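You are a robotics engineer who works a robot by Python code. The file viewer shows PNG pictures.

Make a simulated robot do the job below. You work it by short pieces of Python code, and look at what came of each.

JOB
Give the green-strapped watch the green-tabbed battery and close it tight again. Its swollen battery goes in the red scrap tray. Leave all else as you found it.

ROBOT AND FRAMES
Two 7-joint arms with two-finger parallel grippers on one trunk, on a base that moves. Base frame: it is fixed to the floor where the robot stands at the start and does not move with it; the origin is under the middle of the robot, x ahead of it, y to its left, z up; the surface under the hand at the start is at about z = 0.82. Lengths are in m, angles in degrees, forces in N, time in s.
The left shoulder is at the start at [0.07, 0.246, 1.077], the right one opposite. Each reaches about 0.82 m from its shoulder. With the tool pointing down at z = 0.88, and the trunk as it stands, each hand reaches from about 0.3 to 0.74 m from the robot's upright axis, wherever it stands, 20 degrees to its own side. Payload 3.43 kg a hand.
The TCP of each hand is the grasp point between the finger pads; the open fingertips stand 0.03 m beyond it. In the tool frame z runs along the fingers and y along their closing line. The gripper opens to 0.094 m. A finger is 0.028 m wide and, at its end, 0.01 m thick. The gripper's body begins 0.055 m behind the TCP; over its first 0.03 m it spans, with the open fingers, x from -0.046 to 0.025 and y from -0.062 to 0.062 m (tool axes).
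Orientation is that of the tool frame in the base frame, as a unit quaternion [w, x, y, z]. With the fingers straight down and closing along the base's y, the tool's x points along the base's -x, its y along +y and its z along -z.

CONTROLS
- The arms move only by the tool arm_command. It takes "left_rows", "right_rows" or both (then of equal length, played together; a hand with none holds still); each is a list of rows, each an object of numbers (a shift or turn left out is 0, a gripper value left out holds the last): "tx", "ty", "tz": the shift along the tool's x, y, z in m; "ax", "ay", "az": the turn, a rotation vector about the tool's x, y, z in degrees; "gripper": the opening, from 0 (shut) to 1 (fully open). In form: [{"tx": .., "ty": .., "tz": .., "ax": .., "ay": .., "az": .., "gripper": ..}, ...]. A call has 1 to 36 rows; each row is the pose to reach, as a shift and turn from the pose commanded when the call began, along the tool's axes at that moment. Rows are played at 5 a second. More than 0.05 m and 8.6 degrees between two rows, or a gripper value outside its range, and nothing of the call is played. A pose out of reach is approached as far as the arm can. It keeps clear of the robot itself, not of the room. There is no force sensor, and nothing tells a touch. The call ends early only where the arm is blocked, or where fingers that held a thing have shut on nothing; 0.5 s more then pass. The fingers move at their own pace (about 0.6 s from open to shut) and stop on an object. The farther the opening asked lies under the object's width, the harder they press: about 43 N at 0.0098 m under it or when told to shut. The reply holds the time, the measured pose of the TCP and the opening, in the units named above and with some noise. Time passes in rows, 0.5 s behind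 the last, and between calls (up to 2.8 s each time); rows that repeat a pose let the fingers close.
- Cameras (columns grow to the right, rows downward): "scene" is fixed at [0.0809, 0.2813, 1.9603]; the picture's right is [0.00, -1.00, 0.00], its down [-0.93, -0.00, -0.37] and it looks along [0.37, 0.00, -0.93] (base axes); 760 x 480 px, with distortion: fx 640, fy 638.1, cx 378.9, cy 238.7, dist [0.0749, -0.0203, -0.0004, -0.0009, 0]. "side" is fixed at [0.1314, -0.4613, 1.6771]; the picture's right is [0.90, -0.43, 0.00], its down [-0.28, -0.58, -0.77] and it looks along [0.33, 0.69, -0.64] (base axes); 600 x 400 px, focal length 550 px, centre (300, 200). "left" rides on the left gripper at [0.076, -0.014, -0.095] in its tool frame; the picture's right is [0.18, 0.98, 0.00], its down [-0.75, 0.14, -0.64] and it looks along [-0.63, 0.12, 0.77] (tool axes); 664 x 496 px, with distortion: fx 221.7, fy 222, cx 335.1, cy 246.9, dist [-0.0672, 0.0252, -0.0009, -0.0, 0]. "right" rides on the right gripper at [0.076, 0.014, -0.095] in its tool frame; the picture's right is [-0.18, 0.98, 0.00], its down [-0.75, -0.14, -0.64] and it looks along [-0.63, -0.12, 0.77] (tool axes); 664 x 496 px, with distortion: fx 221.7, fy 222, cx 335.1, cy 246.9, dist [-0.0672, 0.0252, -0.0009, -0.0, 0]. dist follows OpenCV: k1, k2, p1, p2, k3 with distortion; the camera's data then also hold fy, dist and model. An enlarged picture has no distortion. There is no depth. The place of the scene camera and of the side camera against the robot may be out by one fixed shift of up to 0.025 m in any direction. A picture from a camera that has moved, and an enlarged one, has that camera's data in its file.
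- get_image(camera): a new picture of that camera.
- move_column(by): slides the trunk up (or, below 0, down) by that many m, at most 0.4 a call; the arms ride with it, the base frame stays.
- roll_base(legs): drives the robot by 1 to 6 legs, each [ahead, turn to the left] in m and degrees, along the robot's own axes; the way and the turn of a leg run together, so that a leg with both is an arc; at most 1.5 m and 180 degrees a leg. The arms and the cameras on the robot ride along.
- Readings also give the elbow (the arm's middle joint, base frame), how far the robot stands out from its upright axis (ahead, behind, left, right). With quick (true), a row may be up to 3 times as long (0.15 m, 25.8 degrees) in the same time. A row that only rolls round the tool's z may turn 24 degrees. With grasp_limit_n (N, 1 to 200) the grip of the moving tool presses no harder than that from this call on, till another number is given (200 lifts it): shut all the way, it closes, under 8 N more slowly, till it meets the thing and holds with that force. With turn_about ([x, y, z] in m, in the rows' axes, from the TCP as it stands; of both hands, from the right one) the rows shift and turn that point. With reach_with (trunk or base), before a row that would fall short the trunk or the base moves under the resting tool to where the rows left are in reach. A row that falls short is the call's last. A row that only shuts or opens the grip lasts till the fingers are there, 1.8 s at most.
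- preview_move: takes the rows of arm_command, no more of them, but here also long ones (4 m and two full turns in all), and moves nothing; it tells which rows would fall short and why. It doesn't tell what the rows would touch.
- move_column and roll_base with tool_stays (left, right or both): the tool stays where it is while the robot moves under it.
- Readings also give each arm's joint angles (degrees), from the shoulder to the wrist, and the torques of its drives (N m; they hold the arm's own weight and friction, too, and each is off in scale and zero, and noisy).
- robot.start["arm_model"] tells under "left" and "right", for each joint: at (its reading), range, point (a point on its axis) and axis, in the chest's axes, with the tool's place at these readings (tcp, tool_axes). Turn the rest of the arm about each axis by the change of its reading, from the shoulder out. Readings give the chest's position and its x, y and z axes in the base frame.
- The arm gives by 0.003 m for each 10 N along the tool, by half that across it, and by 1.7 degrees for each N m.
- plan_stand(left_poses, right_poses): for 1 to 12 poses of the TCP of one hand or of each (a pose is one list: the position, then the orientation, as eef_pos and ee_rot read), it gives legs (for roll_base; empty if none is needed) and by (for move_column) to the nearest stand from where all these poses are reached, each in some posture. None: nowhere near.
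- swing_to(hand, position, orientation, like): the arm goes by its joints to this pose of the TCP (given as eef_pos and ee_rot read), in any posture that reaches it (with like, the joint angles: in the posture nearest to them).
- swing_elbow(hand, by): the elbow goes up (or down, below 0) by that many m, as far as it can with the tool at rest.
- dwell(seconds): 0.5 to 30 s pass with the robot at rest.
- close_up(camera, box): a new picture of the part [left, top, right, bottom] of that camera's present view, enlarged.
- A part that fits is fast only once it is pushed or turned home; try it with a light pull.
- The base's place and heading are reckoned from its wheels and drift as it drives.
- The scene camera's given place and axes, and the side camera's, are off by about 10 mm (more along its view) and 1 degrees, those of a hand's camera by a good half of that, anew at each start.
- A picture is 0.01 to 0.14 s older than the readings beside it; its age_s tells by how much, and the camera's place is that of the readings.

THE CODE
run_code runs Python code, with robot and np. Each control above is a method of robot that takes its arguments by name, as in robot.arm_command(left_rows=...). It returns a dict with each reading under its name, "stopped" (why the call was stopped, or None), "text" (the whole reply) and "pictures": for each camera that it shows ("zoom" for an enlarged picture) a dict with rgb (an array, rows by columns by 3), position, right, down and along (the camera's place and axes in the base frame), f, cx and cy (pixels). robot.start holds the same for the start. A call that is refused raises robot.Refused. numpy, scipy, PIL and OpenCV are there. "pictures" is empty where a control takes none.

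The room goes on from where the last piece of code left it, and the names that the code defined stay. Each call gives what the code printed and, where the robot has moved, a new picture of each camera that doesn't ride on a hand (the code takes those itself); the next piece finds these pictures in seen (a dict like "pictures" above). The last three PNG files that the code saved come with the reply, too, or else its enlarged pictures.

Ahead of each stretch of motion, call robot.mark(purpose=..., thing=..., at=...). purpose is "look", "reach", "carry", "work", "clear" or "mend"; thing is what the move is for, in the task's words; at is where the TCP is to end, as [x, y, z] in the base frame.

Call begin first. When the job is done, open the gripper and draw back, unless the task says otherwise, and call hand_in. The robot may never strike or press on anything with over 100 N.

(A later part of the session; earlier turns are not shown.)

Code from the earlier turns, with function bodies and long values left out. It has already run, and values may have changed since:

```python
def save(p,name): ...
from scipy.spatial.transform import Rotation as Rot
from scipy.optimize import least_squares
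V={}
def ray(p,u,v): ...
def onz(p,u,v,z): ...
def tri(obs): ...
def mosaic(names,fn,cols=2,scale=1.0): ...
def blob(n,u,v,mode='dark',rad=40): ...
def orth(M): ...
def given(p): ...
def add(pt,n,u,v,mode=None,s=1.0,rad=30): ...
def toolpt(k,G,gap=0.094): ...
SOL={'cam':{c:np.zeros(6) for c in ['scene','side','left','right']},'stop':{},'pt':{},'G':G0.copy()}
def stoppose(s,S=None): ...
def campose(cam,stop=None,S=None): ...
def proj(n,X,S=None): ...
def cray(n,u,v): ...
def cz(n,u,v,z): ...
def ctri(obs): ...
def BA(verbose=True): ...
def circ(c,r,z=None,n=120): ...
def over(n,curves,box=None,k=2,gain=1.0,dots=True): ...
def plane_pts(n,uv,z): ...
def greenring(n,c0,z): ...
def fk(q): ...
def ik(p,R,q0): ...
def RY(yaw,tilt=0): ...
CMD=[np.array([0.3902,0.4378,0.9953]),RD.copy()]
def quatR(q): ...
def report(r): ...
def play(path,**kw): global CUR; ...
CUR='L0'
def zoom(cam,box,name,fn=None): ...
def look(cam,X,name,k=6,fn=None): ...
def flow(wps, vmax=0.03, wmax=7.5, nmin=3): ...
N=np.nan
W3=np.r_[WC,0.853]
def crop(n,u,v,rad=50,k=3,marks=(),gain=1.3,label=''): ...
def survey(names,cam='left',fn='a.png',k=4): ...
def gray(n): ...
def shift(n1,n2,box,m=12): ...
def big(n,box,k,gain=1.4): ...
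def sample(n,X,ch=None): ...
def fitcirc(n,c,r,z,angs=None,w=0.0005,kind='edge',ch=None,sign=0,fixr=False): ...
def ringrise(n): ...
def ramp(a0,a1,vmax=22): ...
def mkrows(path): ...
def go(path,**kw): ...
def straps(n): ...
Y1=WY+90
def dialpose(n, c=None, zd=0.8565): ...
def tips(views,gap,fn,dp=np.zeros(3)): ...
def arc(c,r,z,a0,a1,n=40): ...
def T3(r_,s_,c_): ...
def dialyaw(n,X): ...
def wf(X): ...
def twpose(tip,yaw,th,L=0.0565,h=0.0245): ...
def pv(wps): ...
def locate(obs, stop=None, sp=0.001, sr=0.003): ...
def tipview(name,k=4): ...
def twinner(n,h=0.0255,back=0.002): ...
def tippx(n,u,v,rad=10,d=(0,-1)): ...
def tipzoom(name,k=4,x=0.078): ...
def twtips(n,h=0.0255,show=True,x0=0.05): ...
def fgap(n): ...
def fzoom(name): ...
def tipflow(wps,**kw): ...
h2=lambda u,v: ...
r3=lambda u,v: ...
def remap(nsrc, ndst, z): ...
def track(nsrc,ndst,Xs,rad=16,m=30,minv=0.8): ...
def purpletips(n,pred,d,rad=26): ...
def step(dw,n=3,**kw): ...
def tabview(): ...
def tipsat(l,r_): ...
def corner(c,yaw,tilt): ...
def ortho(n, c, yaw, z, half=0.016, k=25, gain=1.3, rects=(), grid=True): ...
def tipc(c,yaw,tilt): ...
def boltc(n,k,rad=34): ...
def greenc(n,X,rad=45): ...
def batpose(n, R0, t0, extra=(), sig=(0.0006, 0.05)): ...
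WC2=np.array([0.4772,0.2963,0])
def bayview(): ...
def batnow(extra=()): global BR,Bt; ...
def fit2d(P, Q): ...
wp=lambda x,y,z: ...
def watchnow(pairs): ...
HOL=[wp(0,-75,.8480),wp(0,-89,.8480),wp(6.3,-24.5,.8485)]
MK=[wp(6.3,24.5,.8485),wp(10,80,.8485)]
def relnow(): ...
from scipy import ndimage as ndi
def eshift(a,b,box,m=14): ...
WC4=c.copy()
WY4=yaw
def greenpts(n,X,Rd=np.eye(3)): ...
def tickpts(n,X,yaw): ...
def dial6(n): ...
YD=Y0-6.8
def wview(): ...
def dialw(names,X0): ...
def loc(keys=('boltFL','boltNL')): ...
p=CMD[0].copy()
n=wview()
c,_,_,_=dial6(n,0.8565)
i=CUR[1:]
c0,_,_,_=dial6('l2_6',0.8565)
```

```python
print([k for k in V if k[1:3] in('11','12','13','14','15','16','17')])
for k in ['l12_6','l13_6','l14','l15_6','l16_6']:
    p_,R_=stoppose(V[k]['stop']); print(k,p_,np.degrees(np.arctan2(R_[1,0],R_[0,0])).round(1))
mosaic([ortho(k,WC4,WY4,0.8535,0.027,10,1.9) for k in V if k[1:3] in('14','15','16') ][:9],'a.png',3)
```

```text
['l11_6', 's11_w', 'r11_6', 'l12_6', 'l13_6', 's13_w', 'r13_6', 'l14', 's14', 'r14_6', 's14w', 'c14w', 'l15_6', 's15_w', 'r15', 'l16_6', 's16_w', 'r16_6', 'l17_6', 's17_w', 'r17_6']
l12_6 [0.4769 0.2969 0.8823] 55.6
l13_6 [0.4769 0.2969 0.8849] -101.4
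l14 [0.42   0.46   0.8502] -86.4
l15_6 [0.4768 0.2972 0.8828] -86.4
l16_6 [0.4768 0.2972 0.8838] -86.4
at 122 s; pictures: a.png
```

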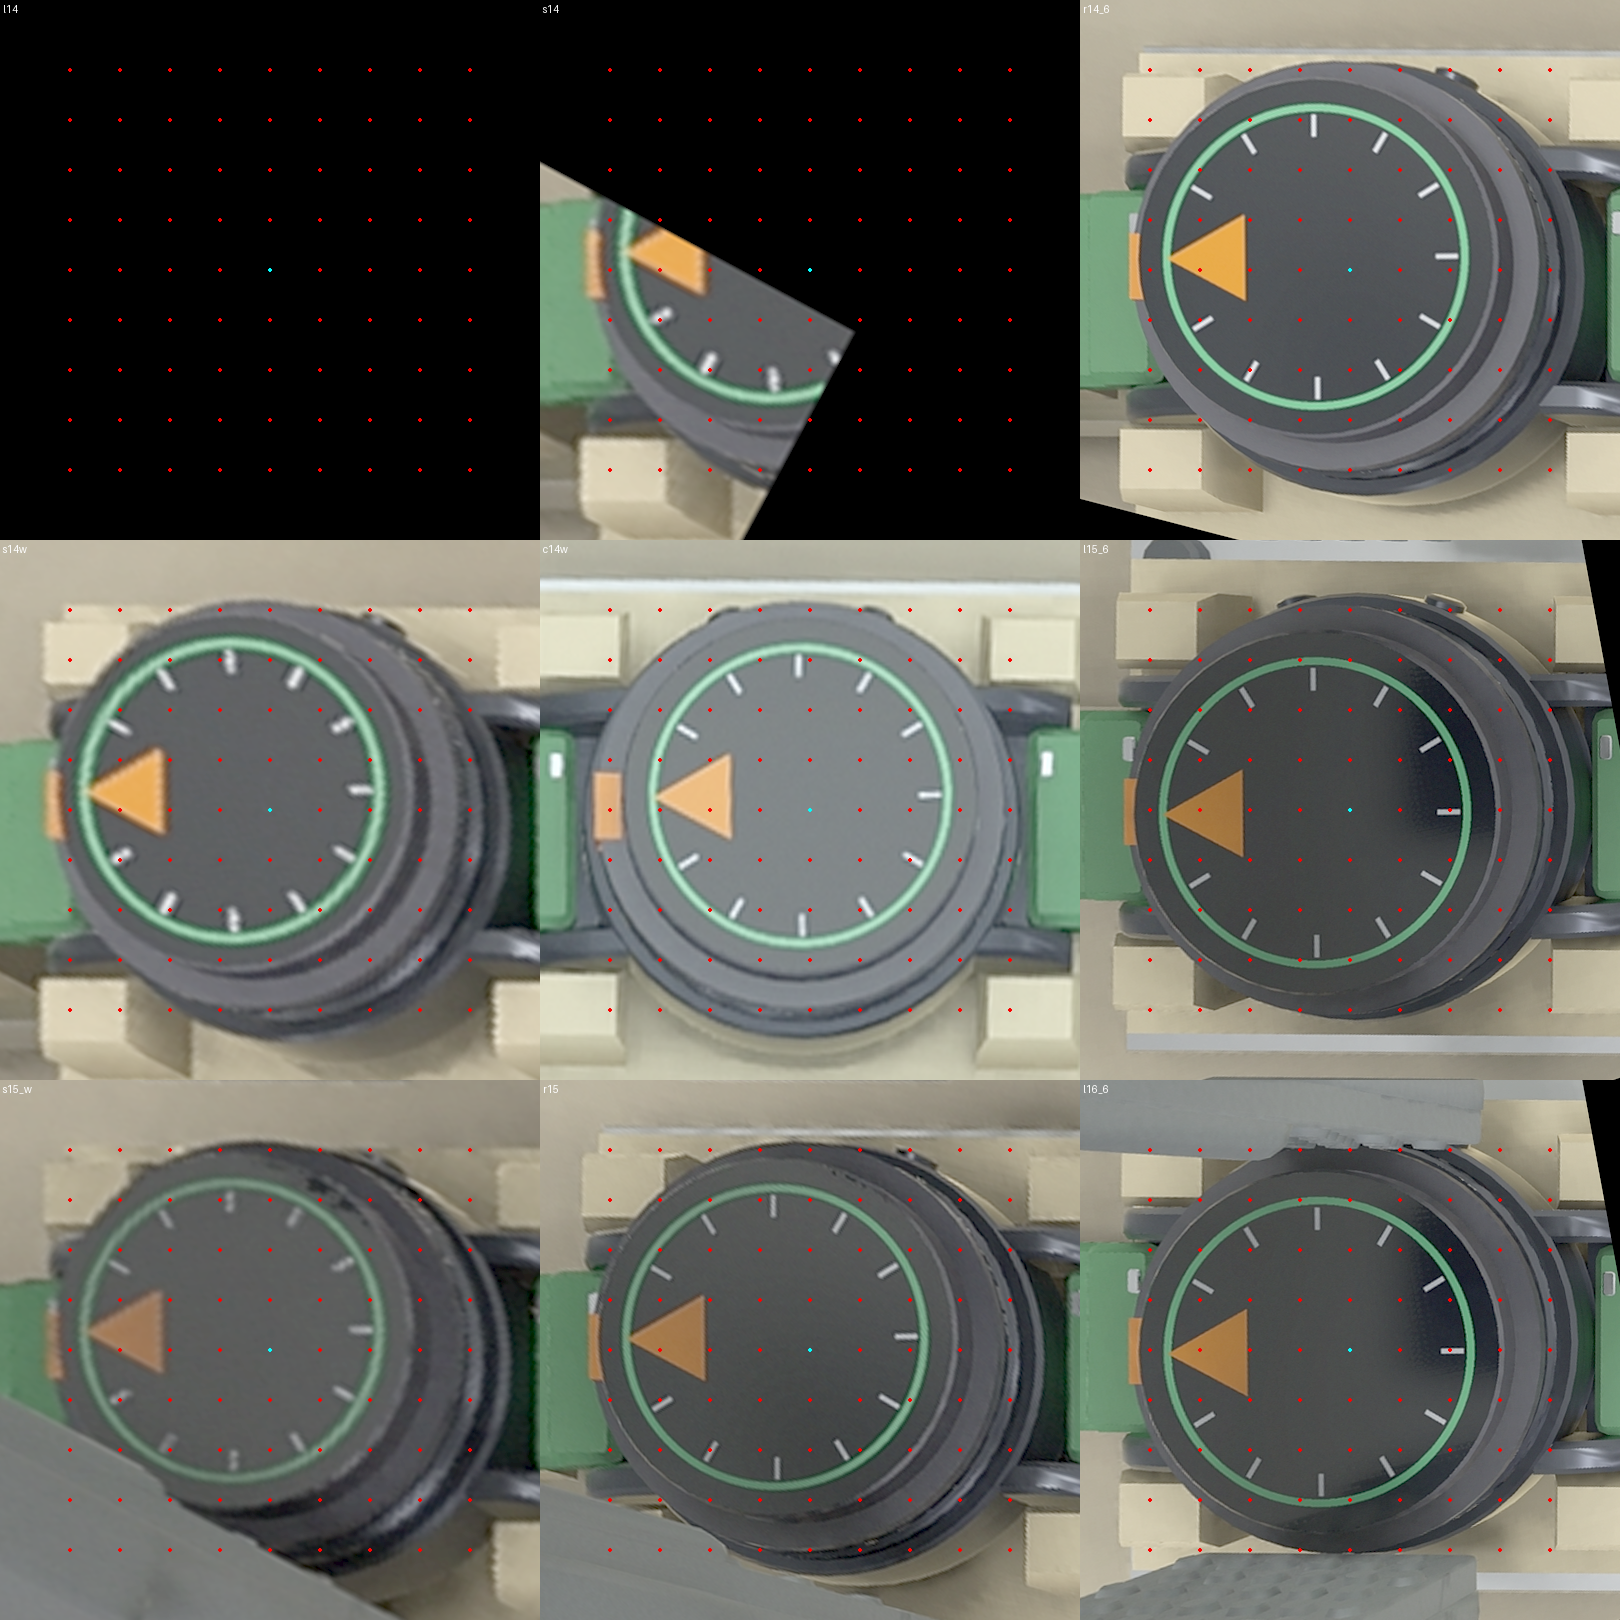

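```python
R0=np.array([0.42,0.46,0.825]); look('side',R0,'s55r',6)
cr,rr_,e=fitcirc('s55r',R0,0.0185,0.8249,angs=np.arange(170,330,3),w=0.0012,fixr=True); print(cr,e)
p=CMD[0]; YR=0.0
path=flow([[p[0],p[1],p[2],YD,0,0.046],[p[0]-0.005,p[1]+0.012,0.903,YD+7,0,0.048],[0.441,0.385,0.908,YD+48,0,0.055],[0.421,0.455,0.882,YR-4,0,0.058],[0.42,0.46,0.8504,YR,0,0.058]],vmax=0.03,wmax=7.5)
print(len(path))
for q in path: print(q[0].round(3),np.degrees(np.arctan2(q[1][1,1],q[1][0,1])).round(0),round(q[2],3))
over('s55r',[circ(np.r_[cr,0.8249],0.0185),circ(np.r_[cr,0.8249],0.0215)],(200,100,400,300),4,1.5).save('a.png') if False else None
look('side',[0.46,0.42,0.84],'s55b',4,'a.png')
print([ (k,v.round(3)) for k,v in SOL['pt'].items()])
```

```text
[0.4202 0.4603] 0.00013545049579321254
21
[0.476 0.297 0.891] -3.0 0.046
[0.476 0.299 0.894] -2.0 0.046
[0.474 0.302 0.898] -0.0 0.047
[0.472 0.307 0.902] 3.0 0.048
[0.469 0.315 0.904] 7.0 0.049
[0.464 0.326 0.905] 13.0 0.05
[0.459 0.339 0.906] 20.0 0.051
[0.453 0.353 0.907] 27.0 0.053
[0.448 0.367 0.908] 35.0 0.054
[0.443 0.38  0.908] 42.0 0.055
[0.439 0.393 0.908] 49.0 0.055
[0.434 0.406 0.906] 57.0 0.056
[0.43  0.42  0.903] 65.0 0.057
[0.427 0.434 0.898] 73.0 0.057
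[0.424 0.445 0.892] 79.0 0.058
[0.422 0.453 0.885] 84.0 0.058
[0.421 0.456 0.878] 87.0 0.058
[0.42  0.459 0.867] 89.0 0.058
[0.42  0.46  0.858] 90.0 0.058
[0.42  0.46  0.852] 90.0 0.058
[0.42 0.46 0.85] 90.0 0.058
[('boltFR', array([0.506, 0.26 , 0.826])), ('boltNL', array([0.447, 0.334, 0.826])), ('boltNR', array([0.452, 0.256, 0.826])), ('nboltF', array([0.626, 0.835, 0.825])), ('nboltN', array([0.519, 0.829, 0.825])), ('ntri', array([0.602, 0.868, 0.839])), ('sboltL', array([0.612, 0.499, 0.825])), ('sboltR', array([0.618, 0.413, 0.825])), ('tri', array([0.476, 0.307, 0.857])), ('w1', array([ 0.432, -0.026,  0.834])), ('w2', array([ 0.437, -0.1  ,  0.834])), ('w3', array([ 0.442, -0.171,  0.834])), ('boltFL', array([0.501, 0.338, 0.826]))]
at 122 s; pictures: a.png
```

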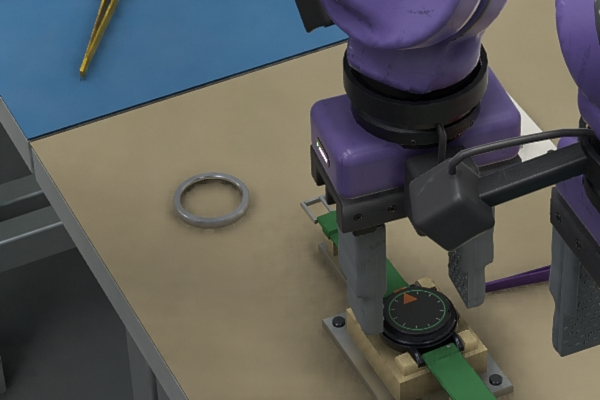

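```python
robot.mark(purpose='reach',thing='bezel ring of the green-strapped watch',at=list(path[-1][0]))
r=go(path)
i=CUR[1:]; look('left',R0,'l'+i,4); look('scene',W3,'c%sw'%i,6); look('right',W3,'r%sw'%i,6); look('side',W3,'s%sw'%i,6); look('side',R0,'s%sr'%i,6)
DC=dialw(['c%sw'%i,'r%sw'%i,'s%sw'%i],np.array([0.4769,0.2964,0.8565])); dialw(['c14w','r14_6','s14w'],np.array([0.4768,0.2972,0.8565]))
c,yaw=watchnow([('c51w','c%sw'%i,HOL+MK)]); print('(relative to WC2, 3.6)',(c-WC2)*1000)
big('l'+i,(0,0,664,496),1.8,1.5).save('a.png'); big('s%sr'%i,(200,90,400,290),4,1.5).save('b.png')
```

```text
stopped None t 127.0 cmd [0.42   0.46   0.8504] err mm [ 0.1  0.9 -0.5] deg [ 0.    0.11 -0.23] gap 0.058
  q [162.2, 48.8, -14.1, 109.0, -39.2, -57.8, 22.2] tau [8.97, -6.85, 4.05, -3.32, 0.11, -0.05, -0.01] chest [0.0004, 0.0018, 1.0765] right [0.4877, 0.089, 1.0017]
['c56w', 'r56w', 's56w'] dial mm [476.95 296.42 856.56] pitch,roll [-0.09 -0.42] med 0.024
['c14w', 'r14_6', 's14w'] dial mm [476.96 297.49 856.61] pitch,roll [ 0.02 -0.14] med 0.015
res mm [-0.03  0.    0.05 -0.   -0.02 -0.   -0.    0.    0.01  0.  ]
watch [0.4772 0.2963 0.    ] 3.58
(relative to WC2, 3.6) [-0.0103  0.0018  0.    ]
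at 127 s; pictures: scene, side, a.png, b.png
```

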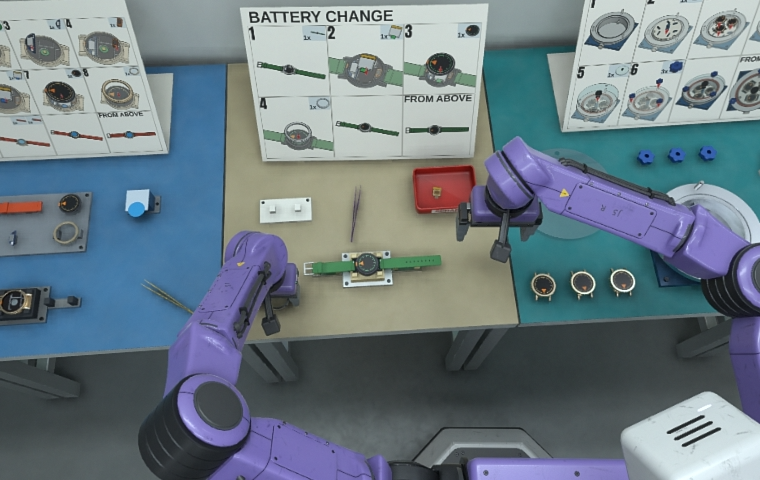

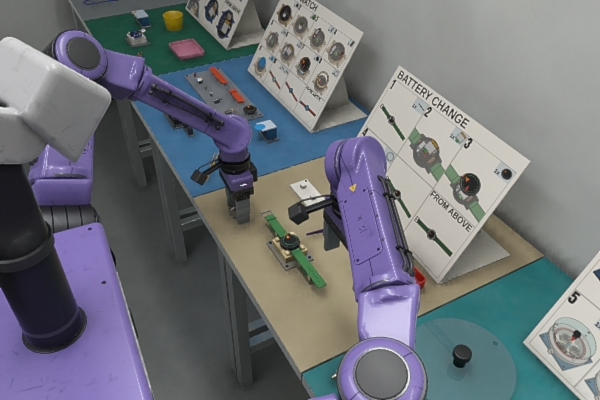

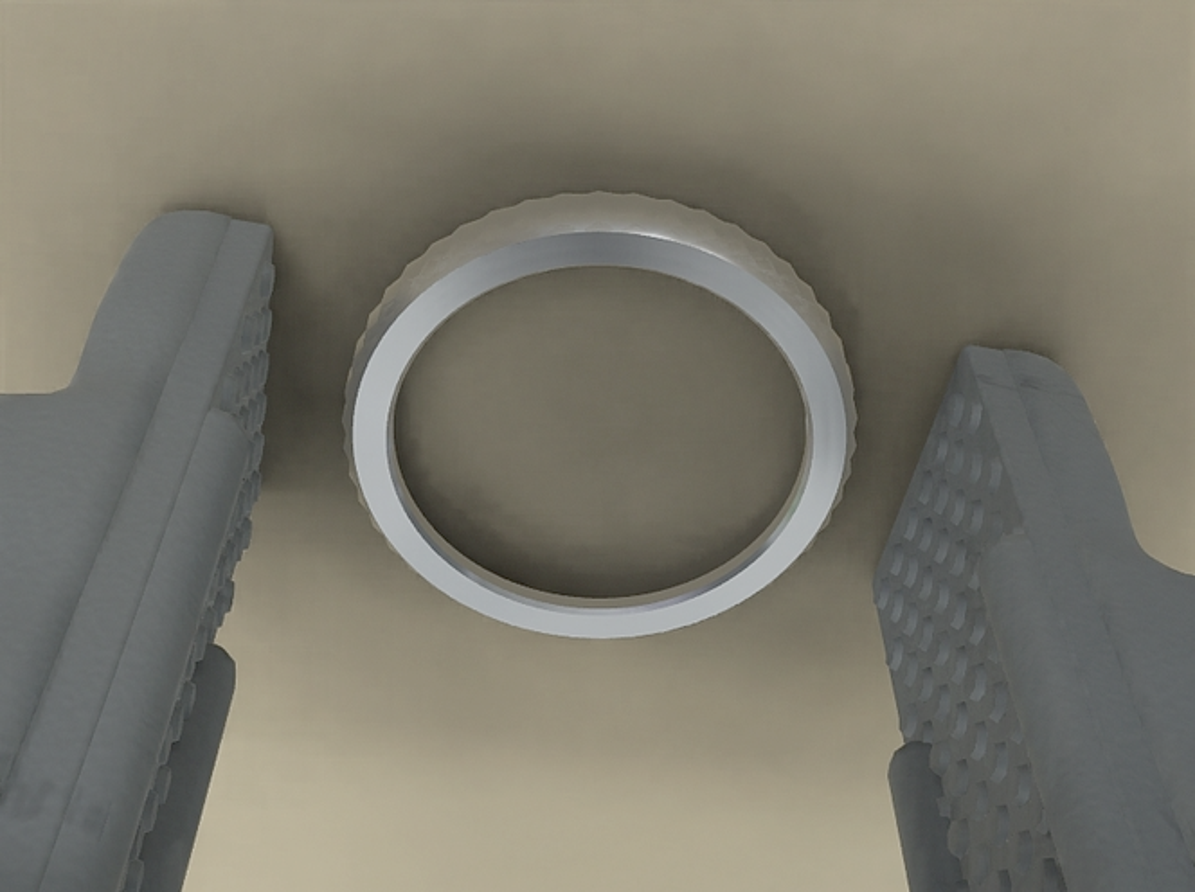

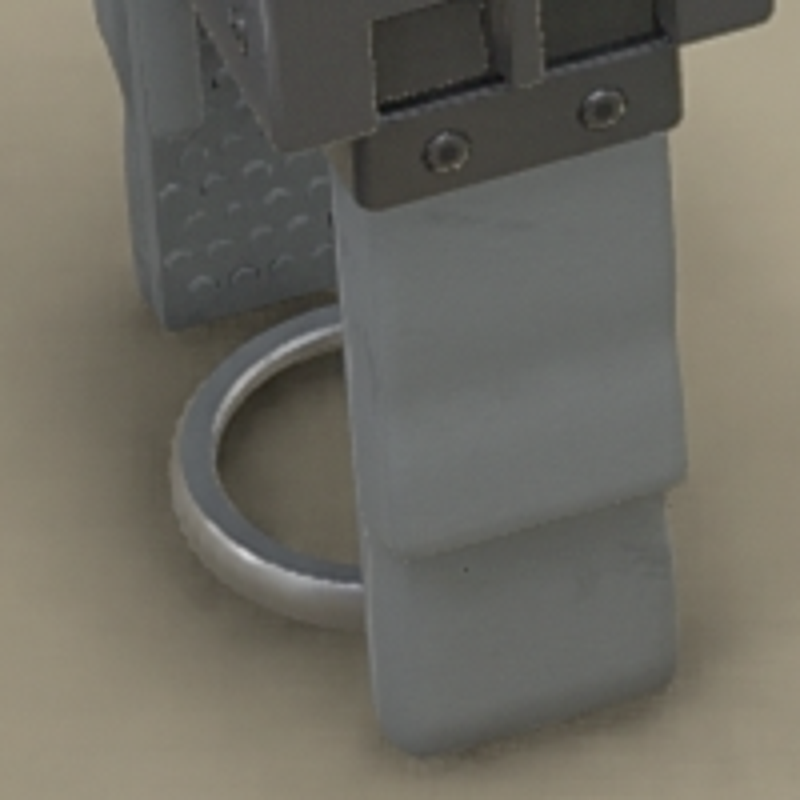

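```python
BLU=[-1,0,1.3]
def edgepts(n,X,r,angs,w,ch,sign):
    a=np.radians(angs); rr=r+np.linspace(-w,w,81); P=np.stack([X[0]+np.outer(np.cos(a),rr),X[1]+np.outer(np.sin(a),rr),np.full((len(a),81),X[2])],-1)
    g=np.gradient(ndi.gaussian_filter1d(sample(n,P,ch),2,axis=1),axis=1); g=np.abs(g) if sign==0 else g*sign
    g=np.clip(g-0.6*g.max(1,keepdims=True),0,None)+1e-9; return (P*g[...,None]).sum(1)/g.sum(1)[:,None]
def ring6(n,zt=0.0255,ch=BLU,so=-1,tilt=True):
    p,R=stoppose(V[n]['stop']); X=p+R@[0,0,zt]; o=campose('left',V[n]['stop'])[0]; a0=np.degrees(np.arctan2(R[1,0],R[0,0]))+10.6
    for w in [0.0014,0.0006,0.0004]:
        Di=edgepts(n,X,0.0185,a0+np.arange(-75,76,3),w,ch,1)-o; Do=edgepts(n,X,0.0215,a0+np.arange(110,251,3),w,ch,so)-o
        def res(x):
            nz=Rot.from_euler('YX',x[3:5],degrees=True).as_matrix()[:,2]; c=X+x[:3]/1000; f=lambda D:np.linalg.norm(o+D*(((c-o)@nz)/(D@nz))[:,None]-c,axis=1)*1000
            return np.r_[f(Di)-18.5,f(Do)-21.5,x[3:5]*(0.005 if tilt else 10)]
        s=least_squares(res,np.zeros(5),loss='soft_l1',f_scale=0.02); X=X+s.x[:3]/1000
    print(n,'ring top',(X*1000).round(2),'in tool',(R.T@(X-p)*1000).round(2),'pitch,roll',s.x[3:].round(2),'med',np.median(np.abs(s.fun)).round(3)); return X
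ring6('l56'); ring6('l56',tilt=False); ring6('l14');ring6('l14',tilt=False)
```

```text
l56 ring top [420.2  460.15 825.27] in tool [-0.2   0.15 25.13] pitch,roll [ 0.21 -0.12] med 0.03
l56 ring top [420.34 460.16 825.05] in tool [-0.34  0.16 25.35] pitch,roll [ 0. -0.] med 0.033
l14 ring top [419.94 460.37 825.12] in tool [-0.37  0.04 25.08] pitch,roll [0.23 0.  ] med 0.035
l14 ring top [419.93 460.34 825.16] in tool [-0.34  0.04 25.04] pitch,roll [0. 0.] med 0.039
at 127 s; pictures: none, as the robot has not moved
```

```python
robot.mark(purpose='reach',thing='bezel ring of the green-strapped watch',at=list(CMD[0]))
r=go([(CMD[0].copy(),CMD[1],0.0)],grasp_limit_n=25)
i=CUR[1:]; look('left',R0,'l'+i,4); X=ring6('l'+i); X=ring6('l'+i,tilt=False)
big('l'+i,(100,50,560,420),2.5,1.5).save('a.png')
```

```text
stopped None t 127.7 cmd [0.42   0.46   0.8504] err mm [ 0.2  0.5 -0.3] deg [0.   0.11 0.11] gap 0.0439
  q [162.1, 48.6, -14.1, 109.0, -39.0, -57.8, 22.4] tau [8.92, -7.52, 4.31, -3.57, 0.15, 0.02, 0.1] chest [0.0005, 0.0018, 1.0765] right [0.4877, 0.089, 1.0016]
l57 ring top [420.45 459.92 825.51] in tool [-0.45 -0.08 24.89] pitch,roll [-0.08 -0.18] med 0.031
l57 ring top [420.45 459.89 825.52] in tool [-0.45 -0.11 24.88] pitch,roll [-0. -0.] med 0.031
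at 128 s; pictures: scene, side, a.png
```

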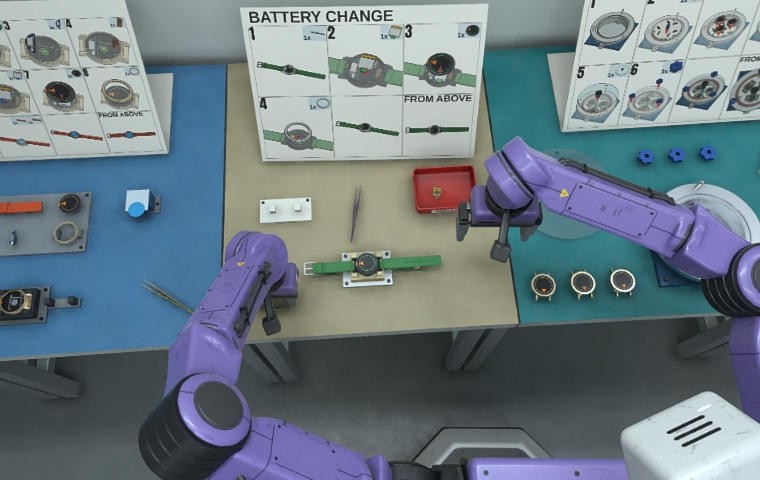

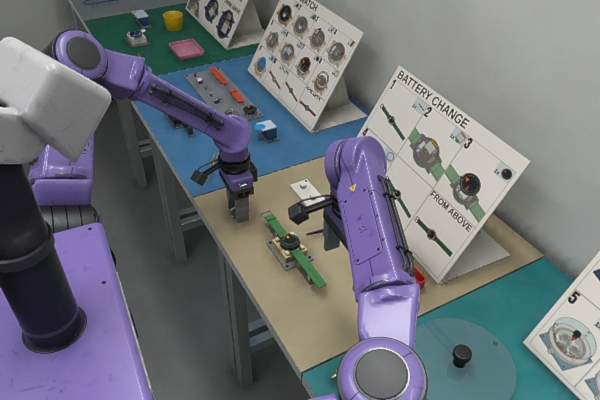

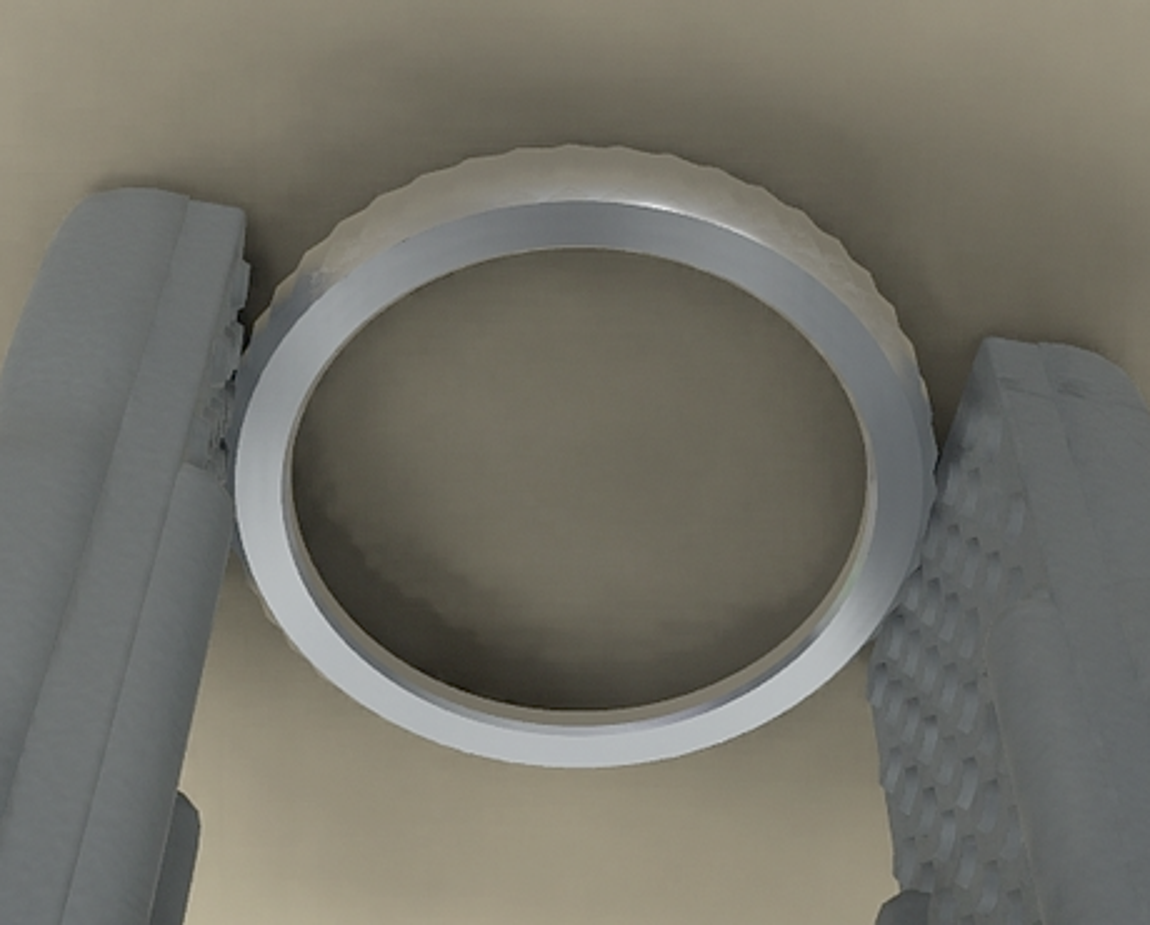

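```python
ring6('l2_6',ch=None,so=0); ring6('l2_6'); 
RO=np.array([-0.0003,-0.0001,0]); WC5=(WC4+np.r_[DC[:2],0])/2; print(WC5)
tg=WC5-RY(Y1,0)@RO; p=CMD[0]
path=flow([[p[0],p[1],p[2],YR,0,N],[p[0]+0.001,p[1]-0.004,0.882,YR+5,0,N],[0.443,0.385,0.911,47,0,N],[tg[0]-0.003,tg[1]+0.007,0.902,Y1-4,0,N],[tg[0],tg[1],0.8875,Y1,0,N]],vmax=0.03,wmax=7.5)
robot.mark(purpose='carry',thing='bezel ring of the green-strapped watch',at=[tg[0],tg[1],0.8825])
r=go(path)
n=wview(); loc(('boltFR','boltNR')); c,_,_,_=dial6(n,0.8565); print(c*1000); ring6(n); ring6(n,ch=None,so=0)
```

```text
l2_6 ring top [476.87 297.13 856.11] in tool [ 0.23 -0.02 25.09] pitch,roll [0.09 0.13] med 0.021
l2_6 ring top [476.86 297.15 856.16] in tool [ 0.25 -0.02 25.04] pitch,roll [0.19 0.15] med 0.025
[0.4768 0.2965 0.    ]
stopped None t 132.1 cmd [0.4767 0.2961 0.8875] err mm [ 0.3 -0.  -0.7] deg [-0.24 -0.09 -0.28] gap 0.0439
  q [150.6, 7.5, -3.8, 109.7, 5.3, -47.1, 104.1] tau [11.57, -1.2, 0.32, -5.51, 0.09, 0.09, 0.04] chest [0.0005, 0.0014, 1.0764] right [0.4877, 0.0887, 1.0017]
L58 true-cmd mm [ 0.06 -0.7  -0.09] deg [-0.02  0.01 -0.05] res [ 0.  -0.4 -0.   0.3]
l58 dial in tool [-0.91 -0.25 30.87] 
l58 centre [0.477  0.2964 0.8565] in tool [-0.94 -0.24 30.93] yaw,pitch,roll [3.88 0.02 0.08] rms 0.02
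[476.9752 296.3883 856.4783]
l58 ring top [476.89 295.59 863.  ] in tool [-0.15 -0.1  24.41] pitch,roll [-0.48 -0.07] med 0.032
l58 ring top [476.78 295.99 862.34] in tool [-0.56 -0.02 25.06] pitch,roll [-0.23  0.38] med 0.047
at 132 s; pictures: scene, side, a.png, b.png
```

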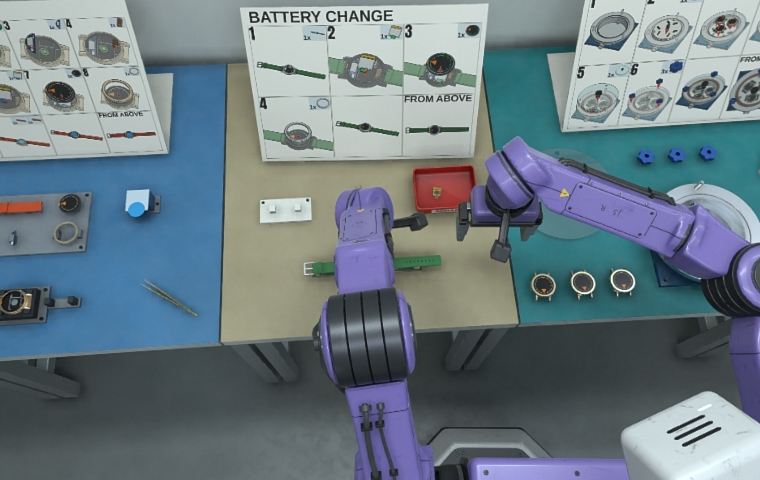

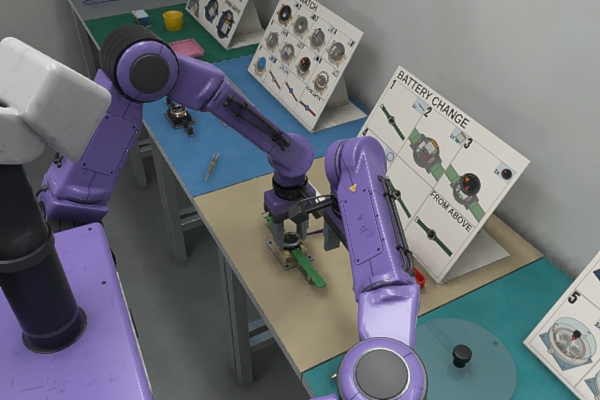

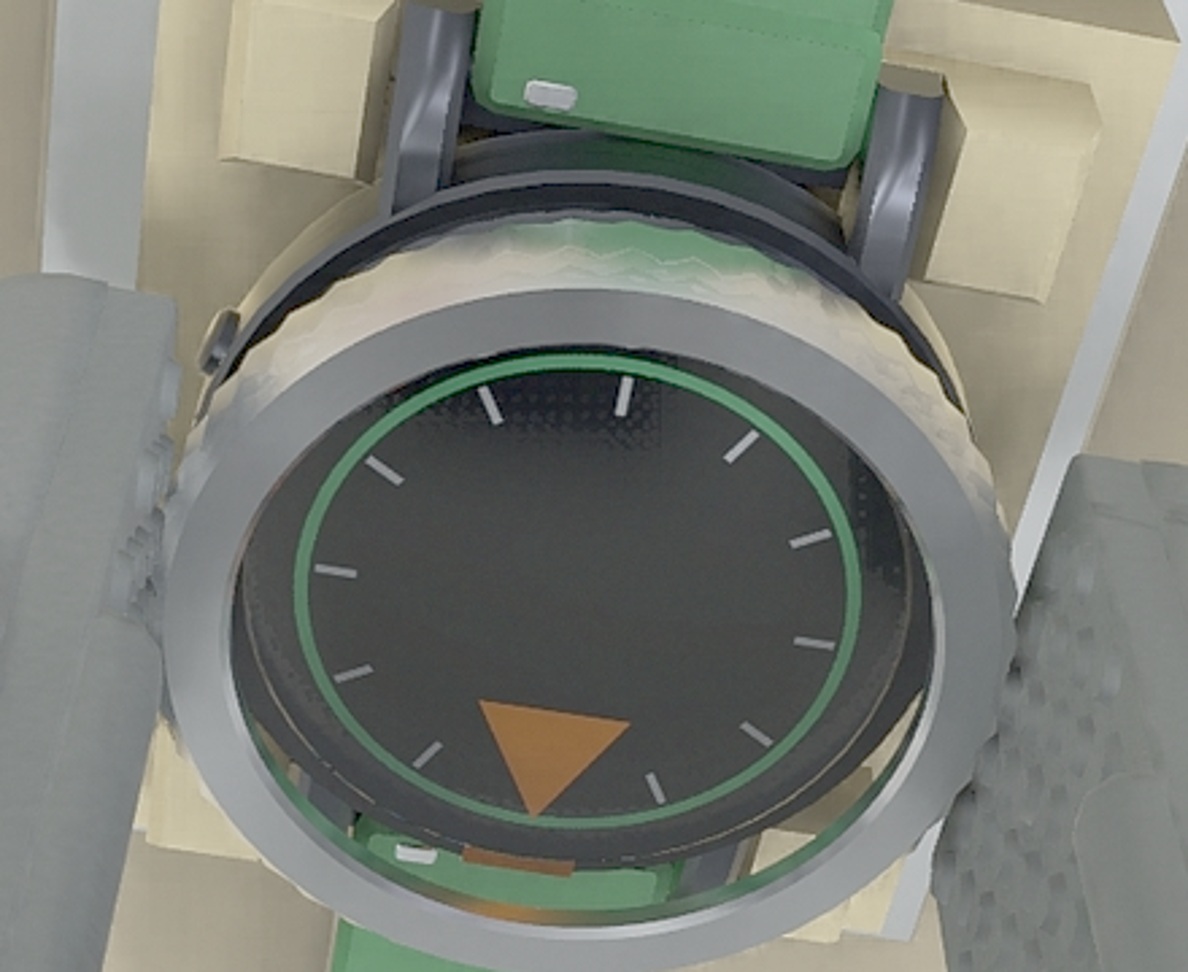

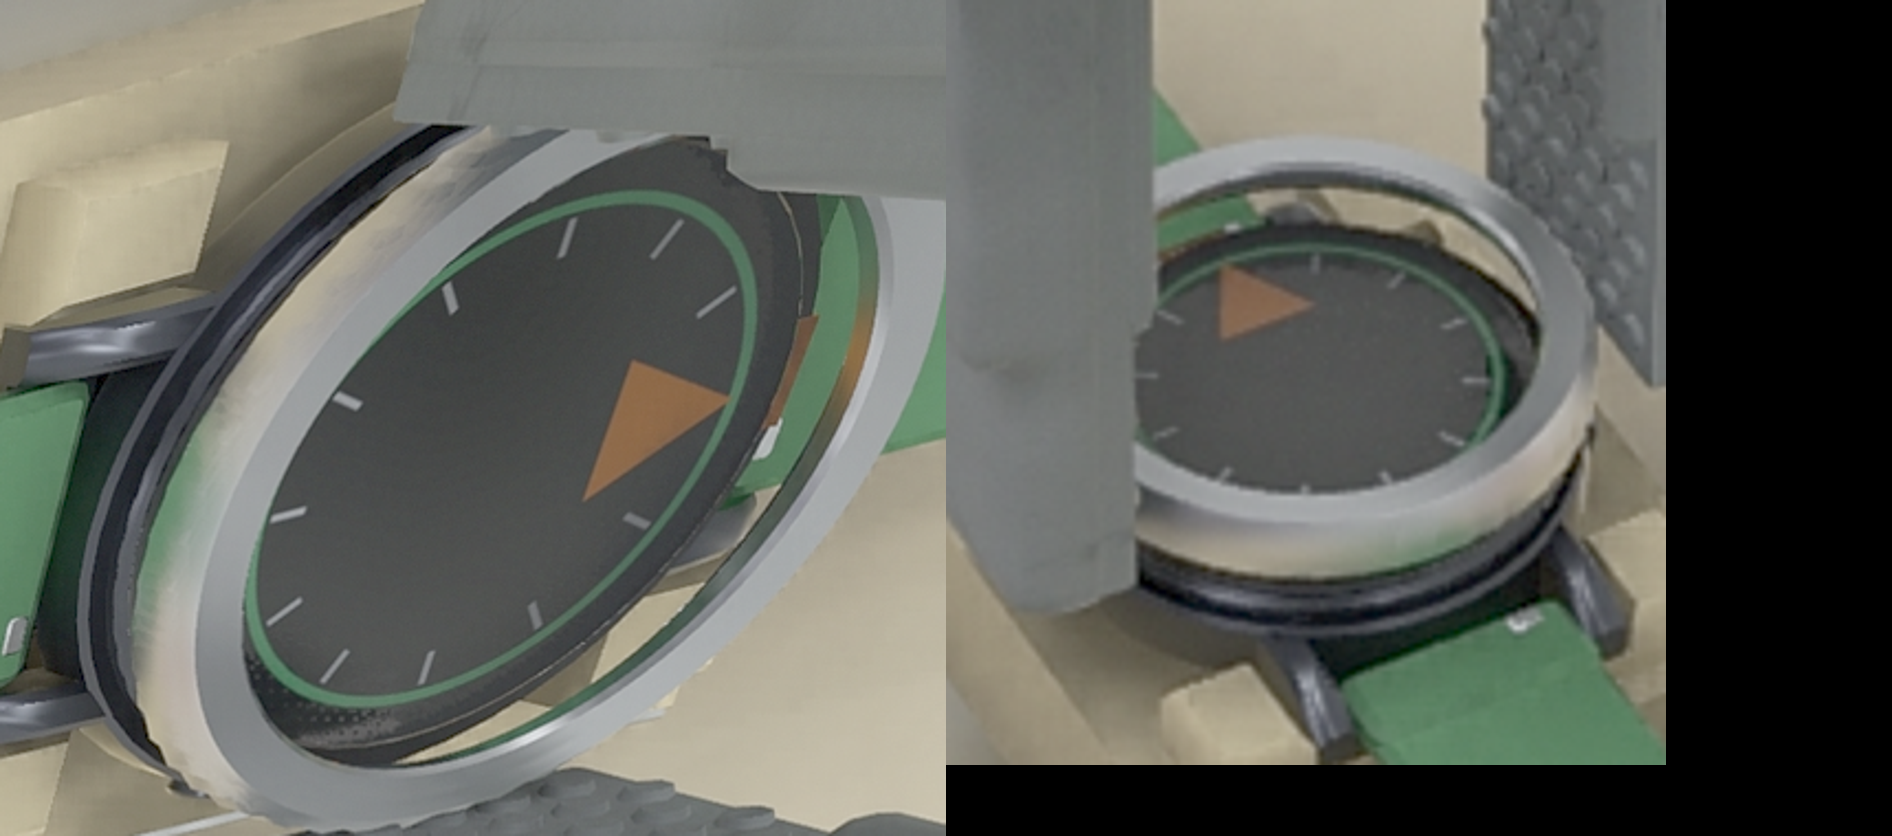

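```python
robot.mark(purpose='carry',thing='bezel ring of the green-strapped watch',at=list(CMD[0]+[0,0.00035,-0.0058]))
r=step([0,0.35,-5.8],5)
def rstate():
    n=wview(); c,y,_,_=dial6(n,0.8565); X=ring6(n,zt=0.025,ch=None,so=0); ringrise(n)
    p,R=stoppose(CUR); a0=np.degrees(np.arctan2(R[1,0],R[0,0]))+10.6
    return n,c,X
n,c,X=rstate(); loc(('boltFR','boltNR')); c,_,_,_=dial6(n,0.8565); print(c*1000); ring6(n,zt=0.025,ch=None,so=0)
```

```text
stopped None t 133.2 cmd [0.4767 0.2965 0.8817] err mm [ 1.3 -0.7  1.3] deg [-0.24 -0.09 -0.28] gap 0.0439
  q [149.8, 7.5, -3.8, 109.5, 5.1, -46.4, 103.8] tau [10.82, -0.98, 0.07, -5.56, -0.03, 0.02, 0.0] chest [0.0003, 0.0014, 1.0765] right [0.4875, 0.0887, 1.0018]
l59 dial in tool [-0.43 -0.09 26.  ] 
l59 centre [0.4768 0.297  0.8556] in tool [-0.49 -0.07 26.09] yaw,pitch,roll [ 3.51 -0.31  0.2 ] rms 0.02
l59 ring top [476.72 297.09 856.6 ] in tool [-0.59 -0.04 25.1 ] pitch,roll [-0.18  0.47] med 0.05
l59 dial [ 0.12 -0.19] 14.611 ring-dial [-0.305  0.102] 18.166 [-0.546  0.201] 0.065
L59 true-cmd mm [ 0.49 -0.21  0.78] deg [-0.02  0.   -0.04] res [-0.3 -0.3  0.3  0.4]
l59 dial in tool [-0.44 -0.09 26.01] 
l59 centre [0.4772 0.2968 0.8564] in tool [-0.49 -0.07 26.09] yaw,pitch,roll [ 3.47 -0.3   0.18] rms 0.02
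[477.2457 296.7731 856.3854]
l59 ring top [477.21 296.87 857.38] in tool [-0.59 -0.04 25.1 ] pitch,roll [-0.18  0.45] med 0.049
at 133 s; pictures: scene, side, a.png, b.png
```

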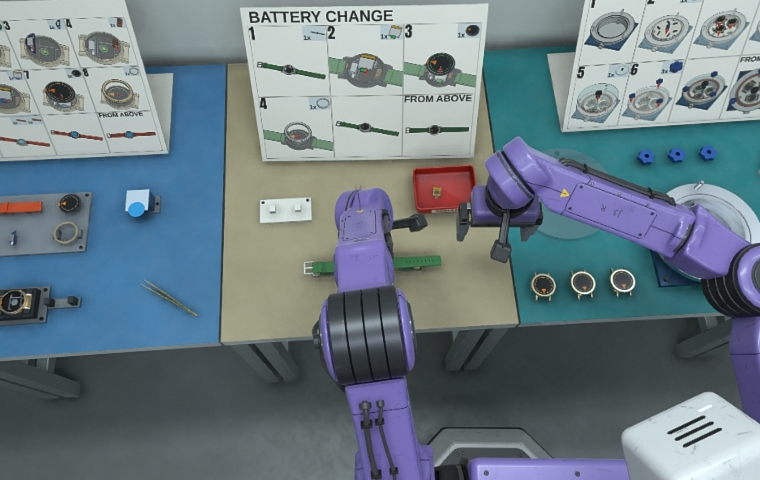

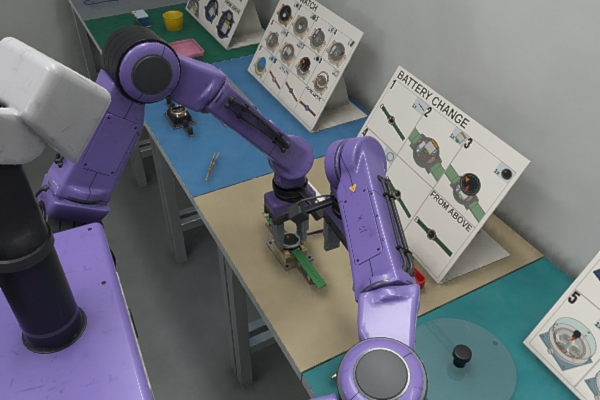

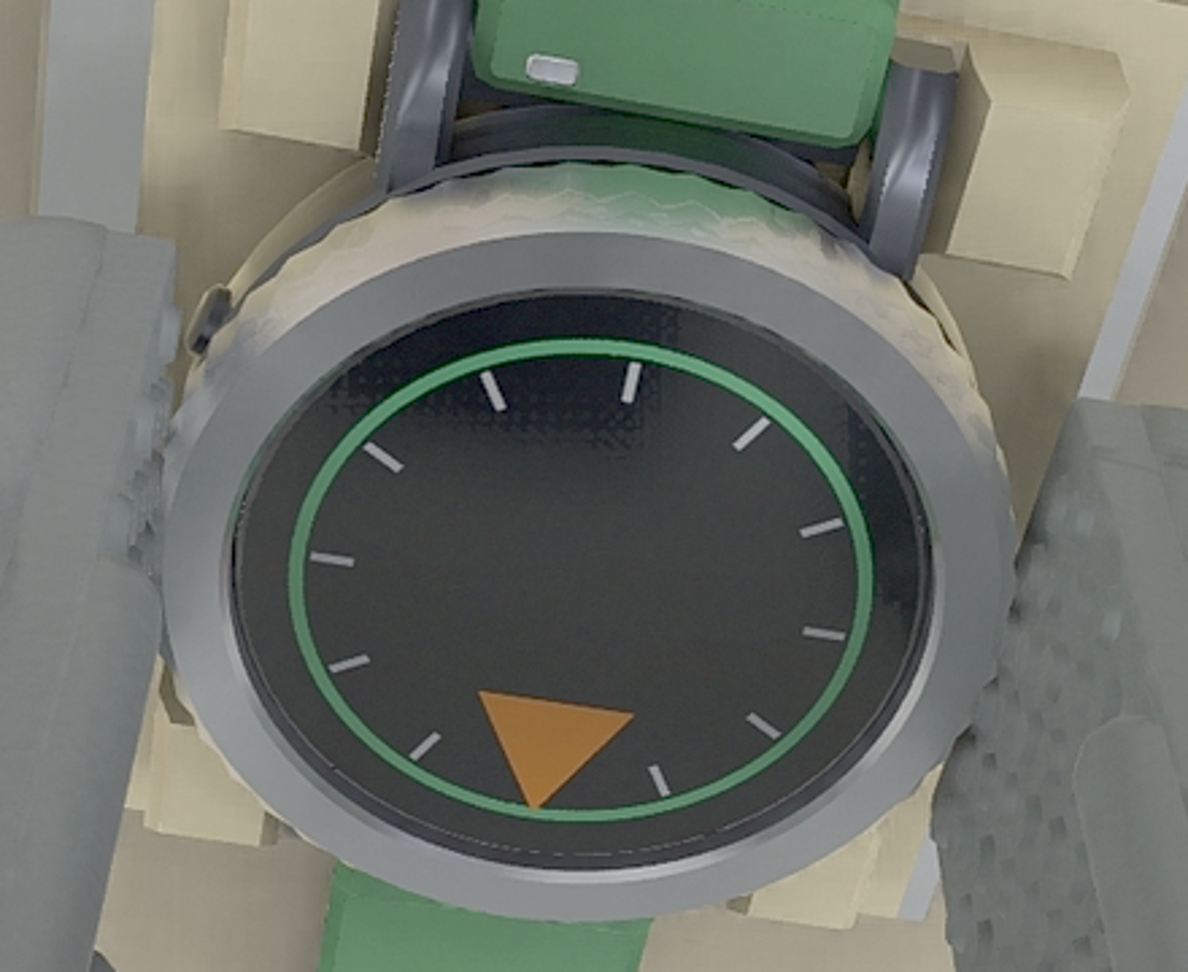

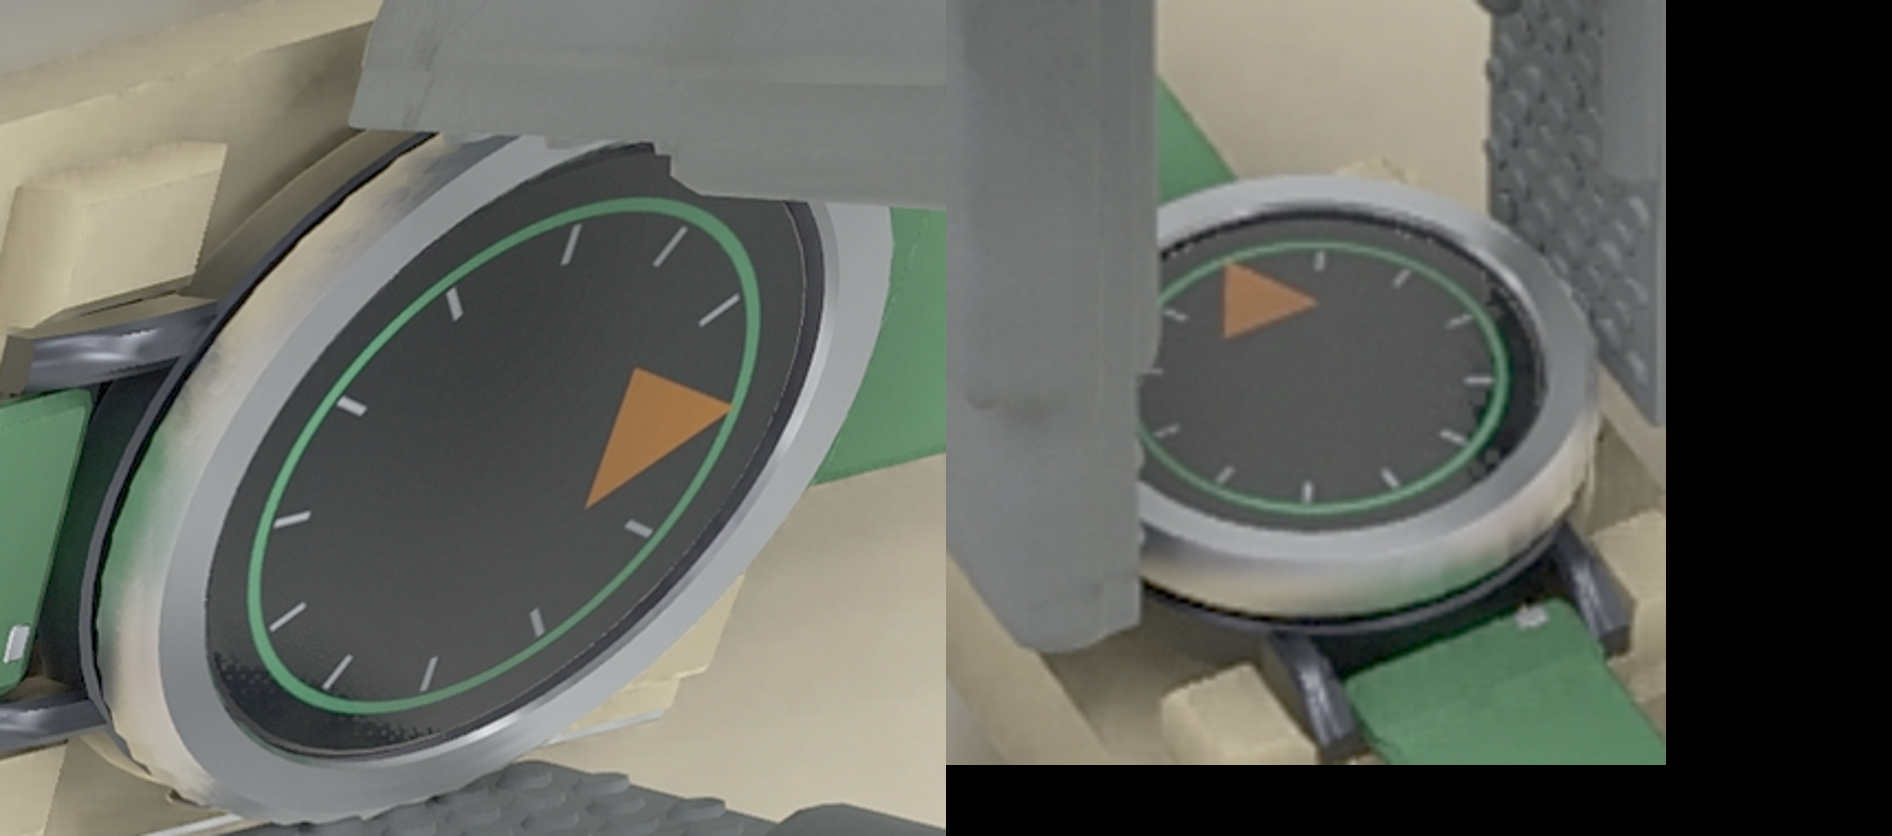

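```python
RO=np.array([-0.00055,-0.00005,0]); ctr=CMD[0]+CMD[1]@RO; YE=-181.4
ys=ramp(Y1,YE,20); print(np.round(ys))
path=[(ctr-RY(y,0)@RO+[0,0,0.00077*(y-Y1)/360],RY(y,0),None) for y in ys]
print(mkrows(path)[-3:])
print(robot.preview_move(left_rows=mkrows(path))['text'])
```

```text
[  90.   78.   60.   41.   22.    4.  -15.  -34.  -53.  -72.  -91. -110. -129. -148. -166. -178. -181.]
[{'tx': -0.0005979219347140675, 'ty': -0.000600184958148893, 'tz': 0.0005557423371647107, 'ax': 0.0, 'ay': 0.0, 'az': 259.8275862068965}, {'tx': -0.000488426573750731, 'ty': -0.0005988248474513004, 'tz': 0.000580081417624556, 'ax': -0.0, 'ay': -0.0, 'az': 271.2068965517242}, {'tx': -0.0004522546065842244, 'ty': -0.0005935492968130965, 'tz': 0.0005881944444444674, 'ax': -0.0, 'ay': -0.0, 'az': 275.00000000000006}]
every row is in reach
at 133 s; pictures: scene, side
```

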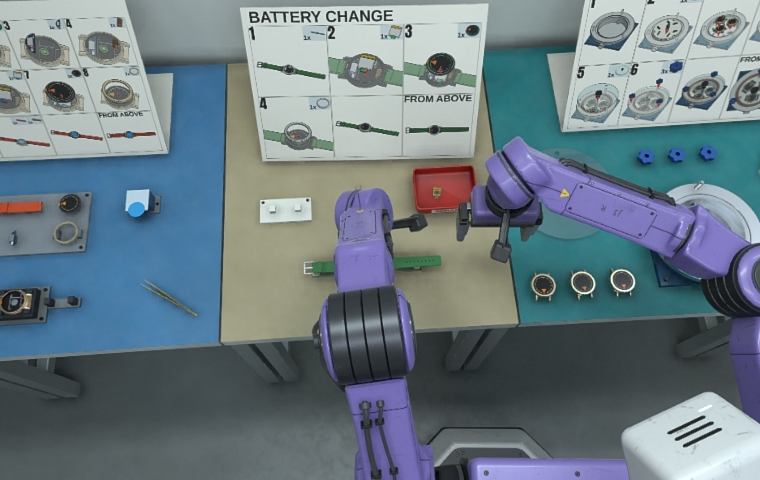

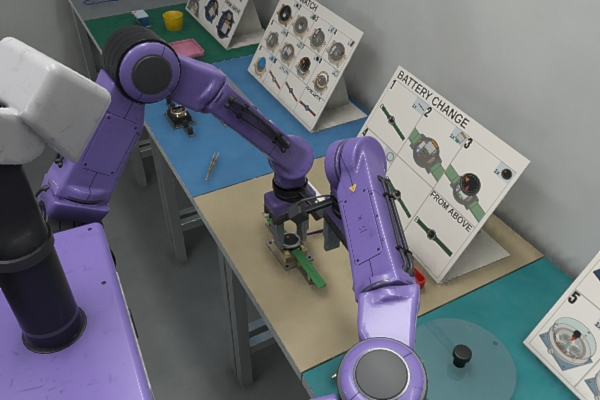

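```python
YE=-126.4
ys=ramp(Y1,YE,19)
path=[(ctr-RY(y,0)@RO+[0,0,0.00077*(y-Y1)/360],RY(y,0),None) for y in ys]
robot.mark(purpose='work',thing='bezel ring of the green-strapped watch',at=list(path[-1][0]))
try: r=go(path)
except robot.Refused as e: print('refused',e)
else: n,c,X=rstate()
```

```text
stopped None t 136.8 cmd [0.4771 0.2975 0.8812] err mm [0.6 0.2 1.4] deg [-0.1  -0.05  0.25] gap 0.0438
  q [137.0, 53.1, 32.2, 109.5, -47.1, -78.6, -65.7] tau [11.73, -3.24, 5.82, -2.84, 0.04, 0.05, 0.05] chest [0.0002, 0.0003, 1.0757] right [0.4876, 0.0889, 1.0017]
l60 dial in tool [-0.36  0.01 25.68] 
l60 centre [0.4769 0.2972 0.8555] in tool [-0.37  0.02 25.69] yaw,pitch,roll [2.48 0.27 0.15] rms 0.021
l60 ring top [476.94 297.36 856.65] in tool [-0.18 -0.07 24.58] pitch,roll [0.26 0.28] med 0.024
l60 dial [-0.03 -0.05] 14.652 ring-dial [-0.517  0.089] 18.536 [-0.376  0.015] 0.033
at 137 s; pictures: scene, side, a.png, b.png
```

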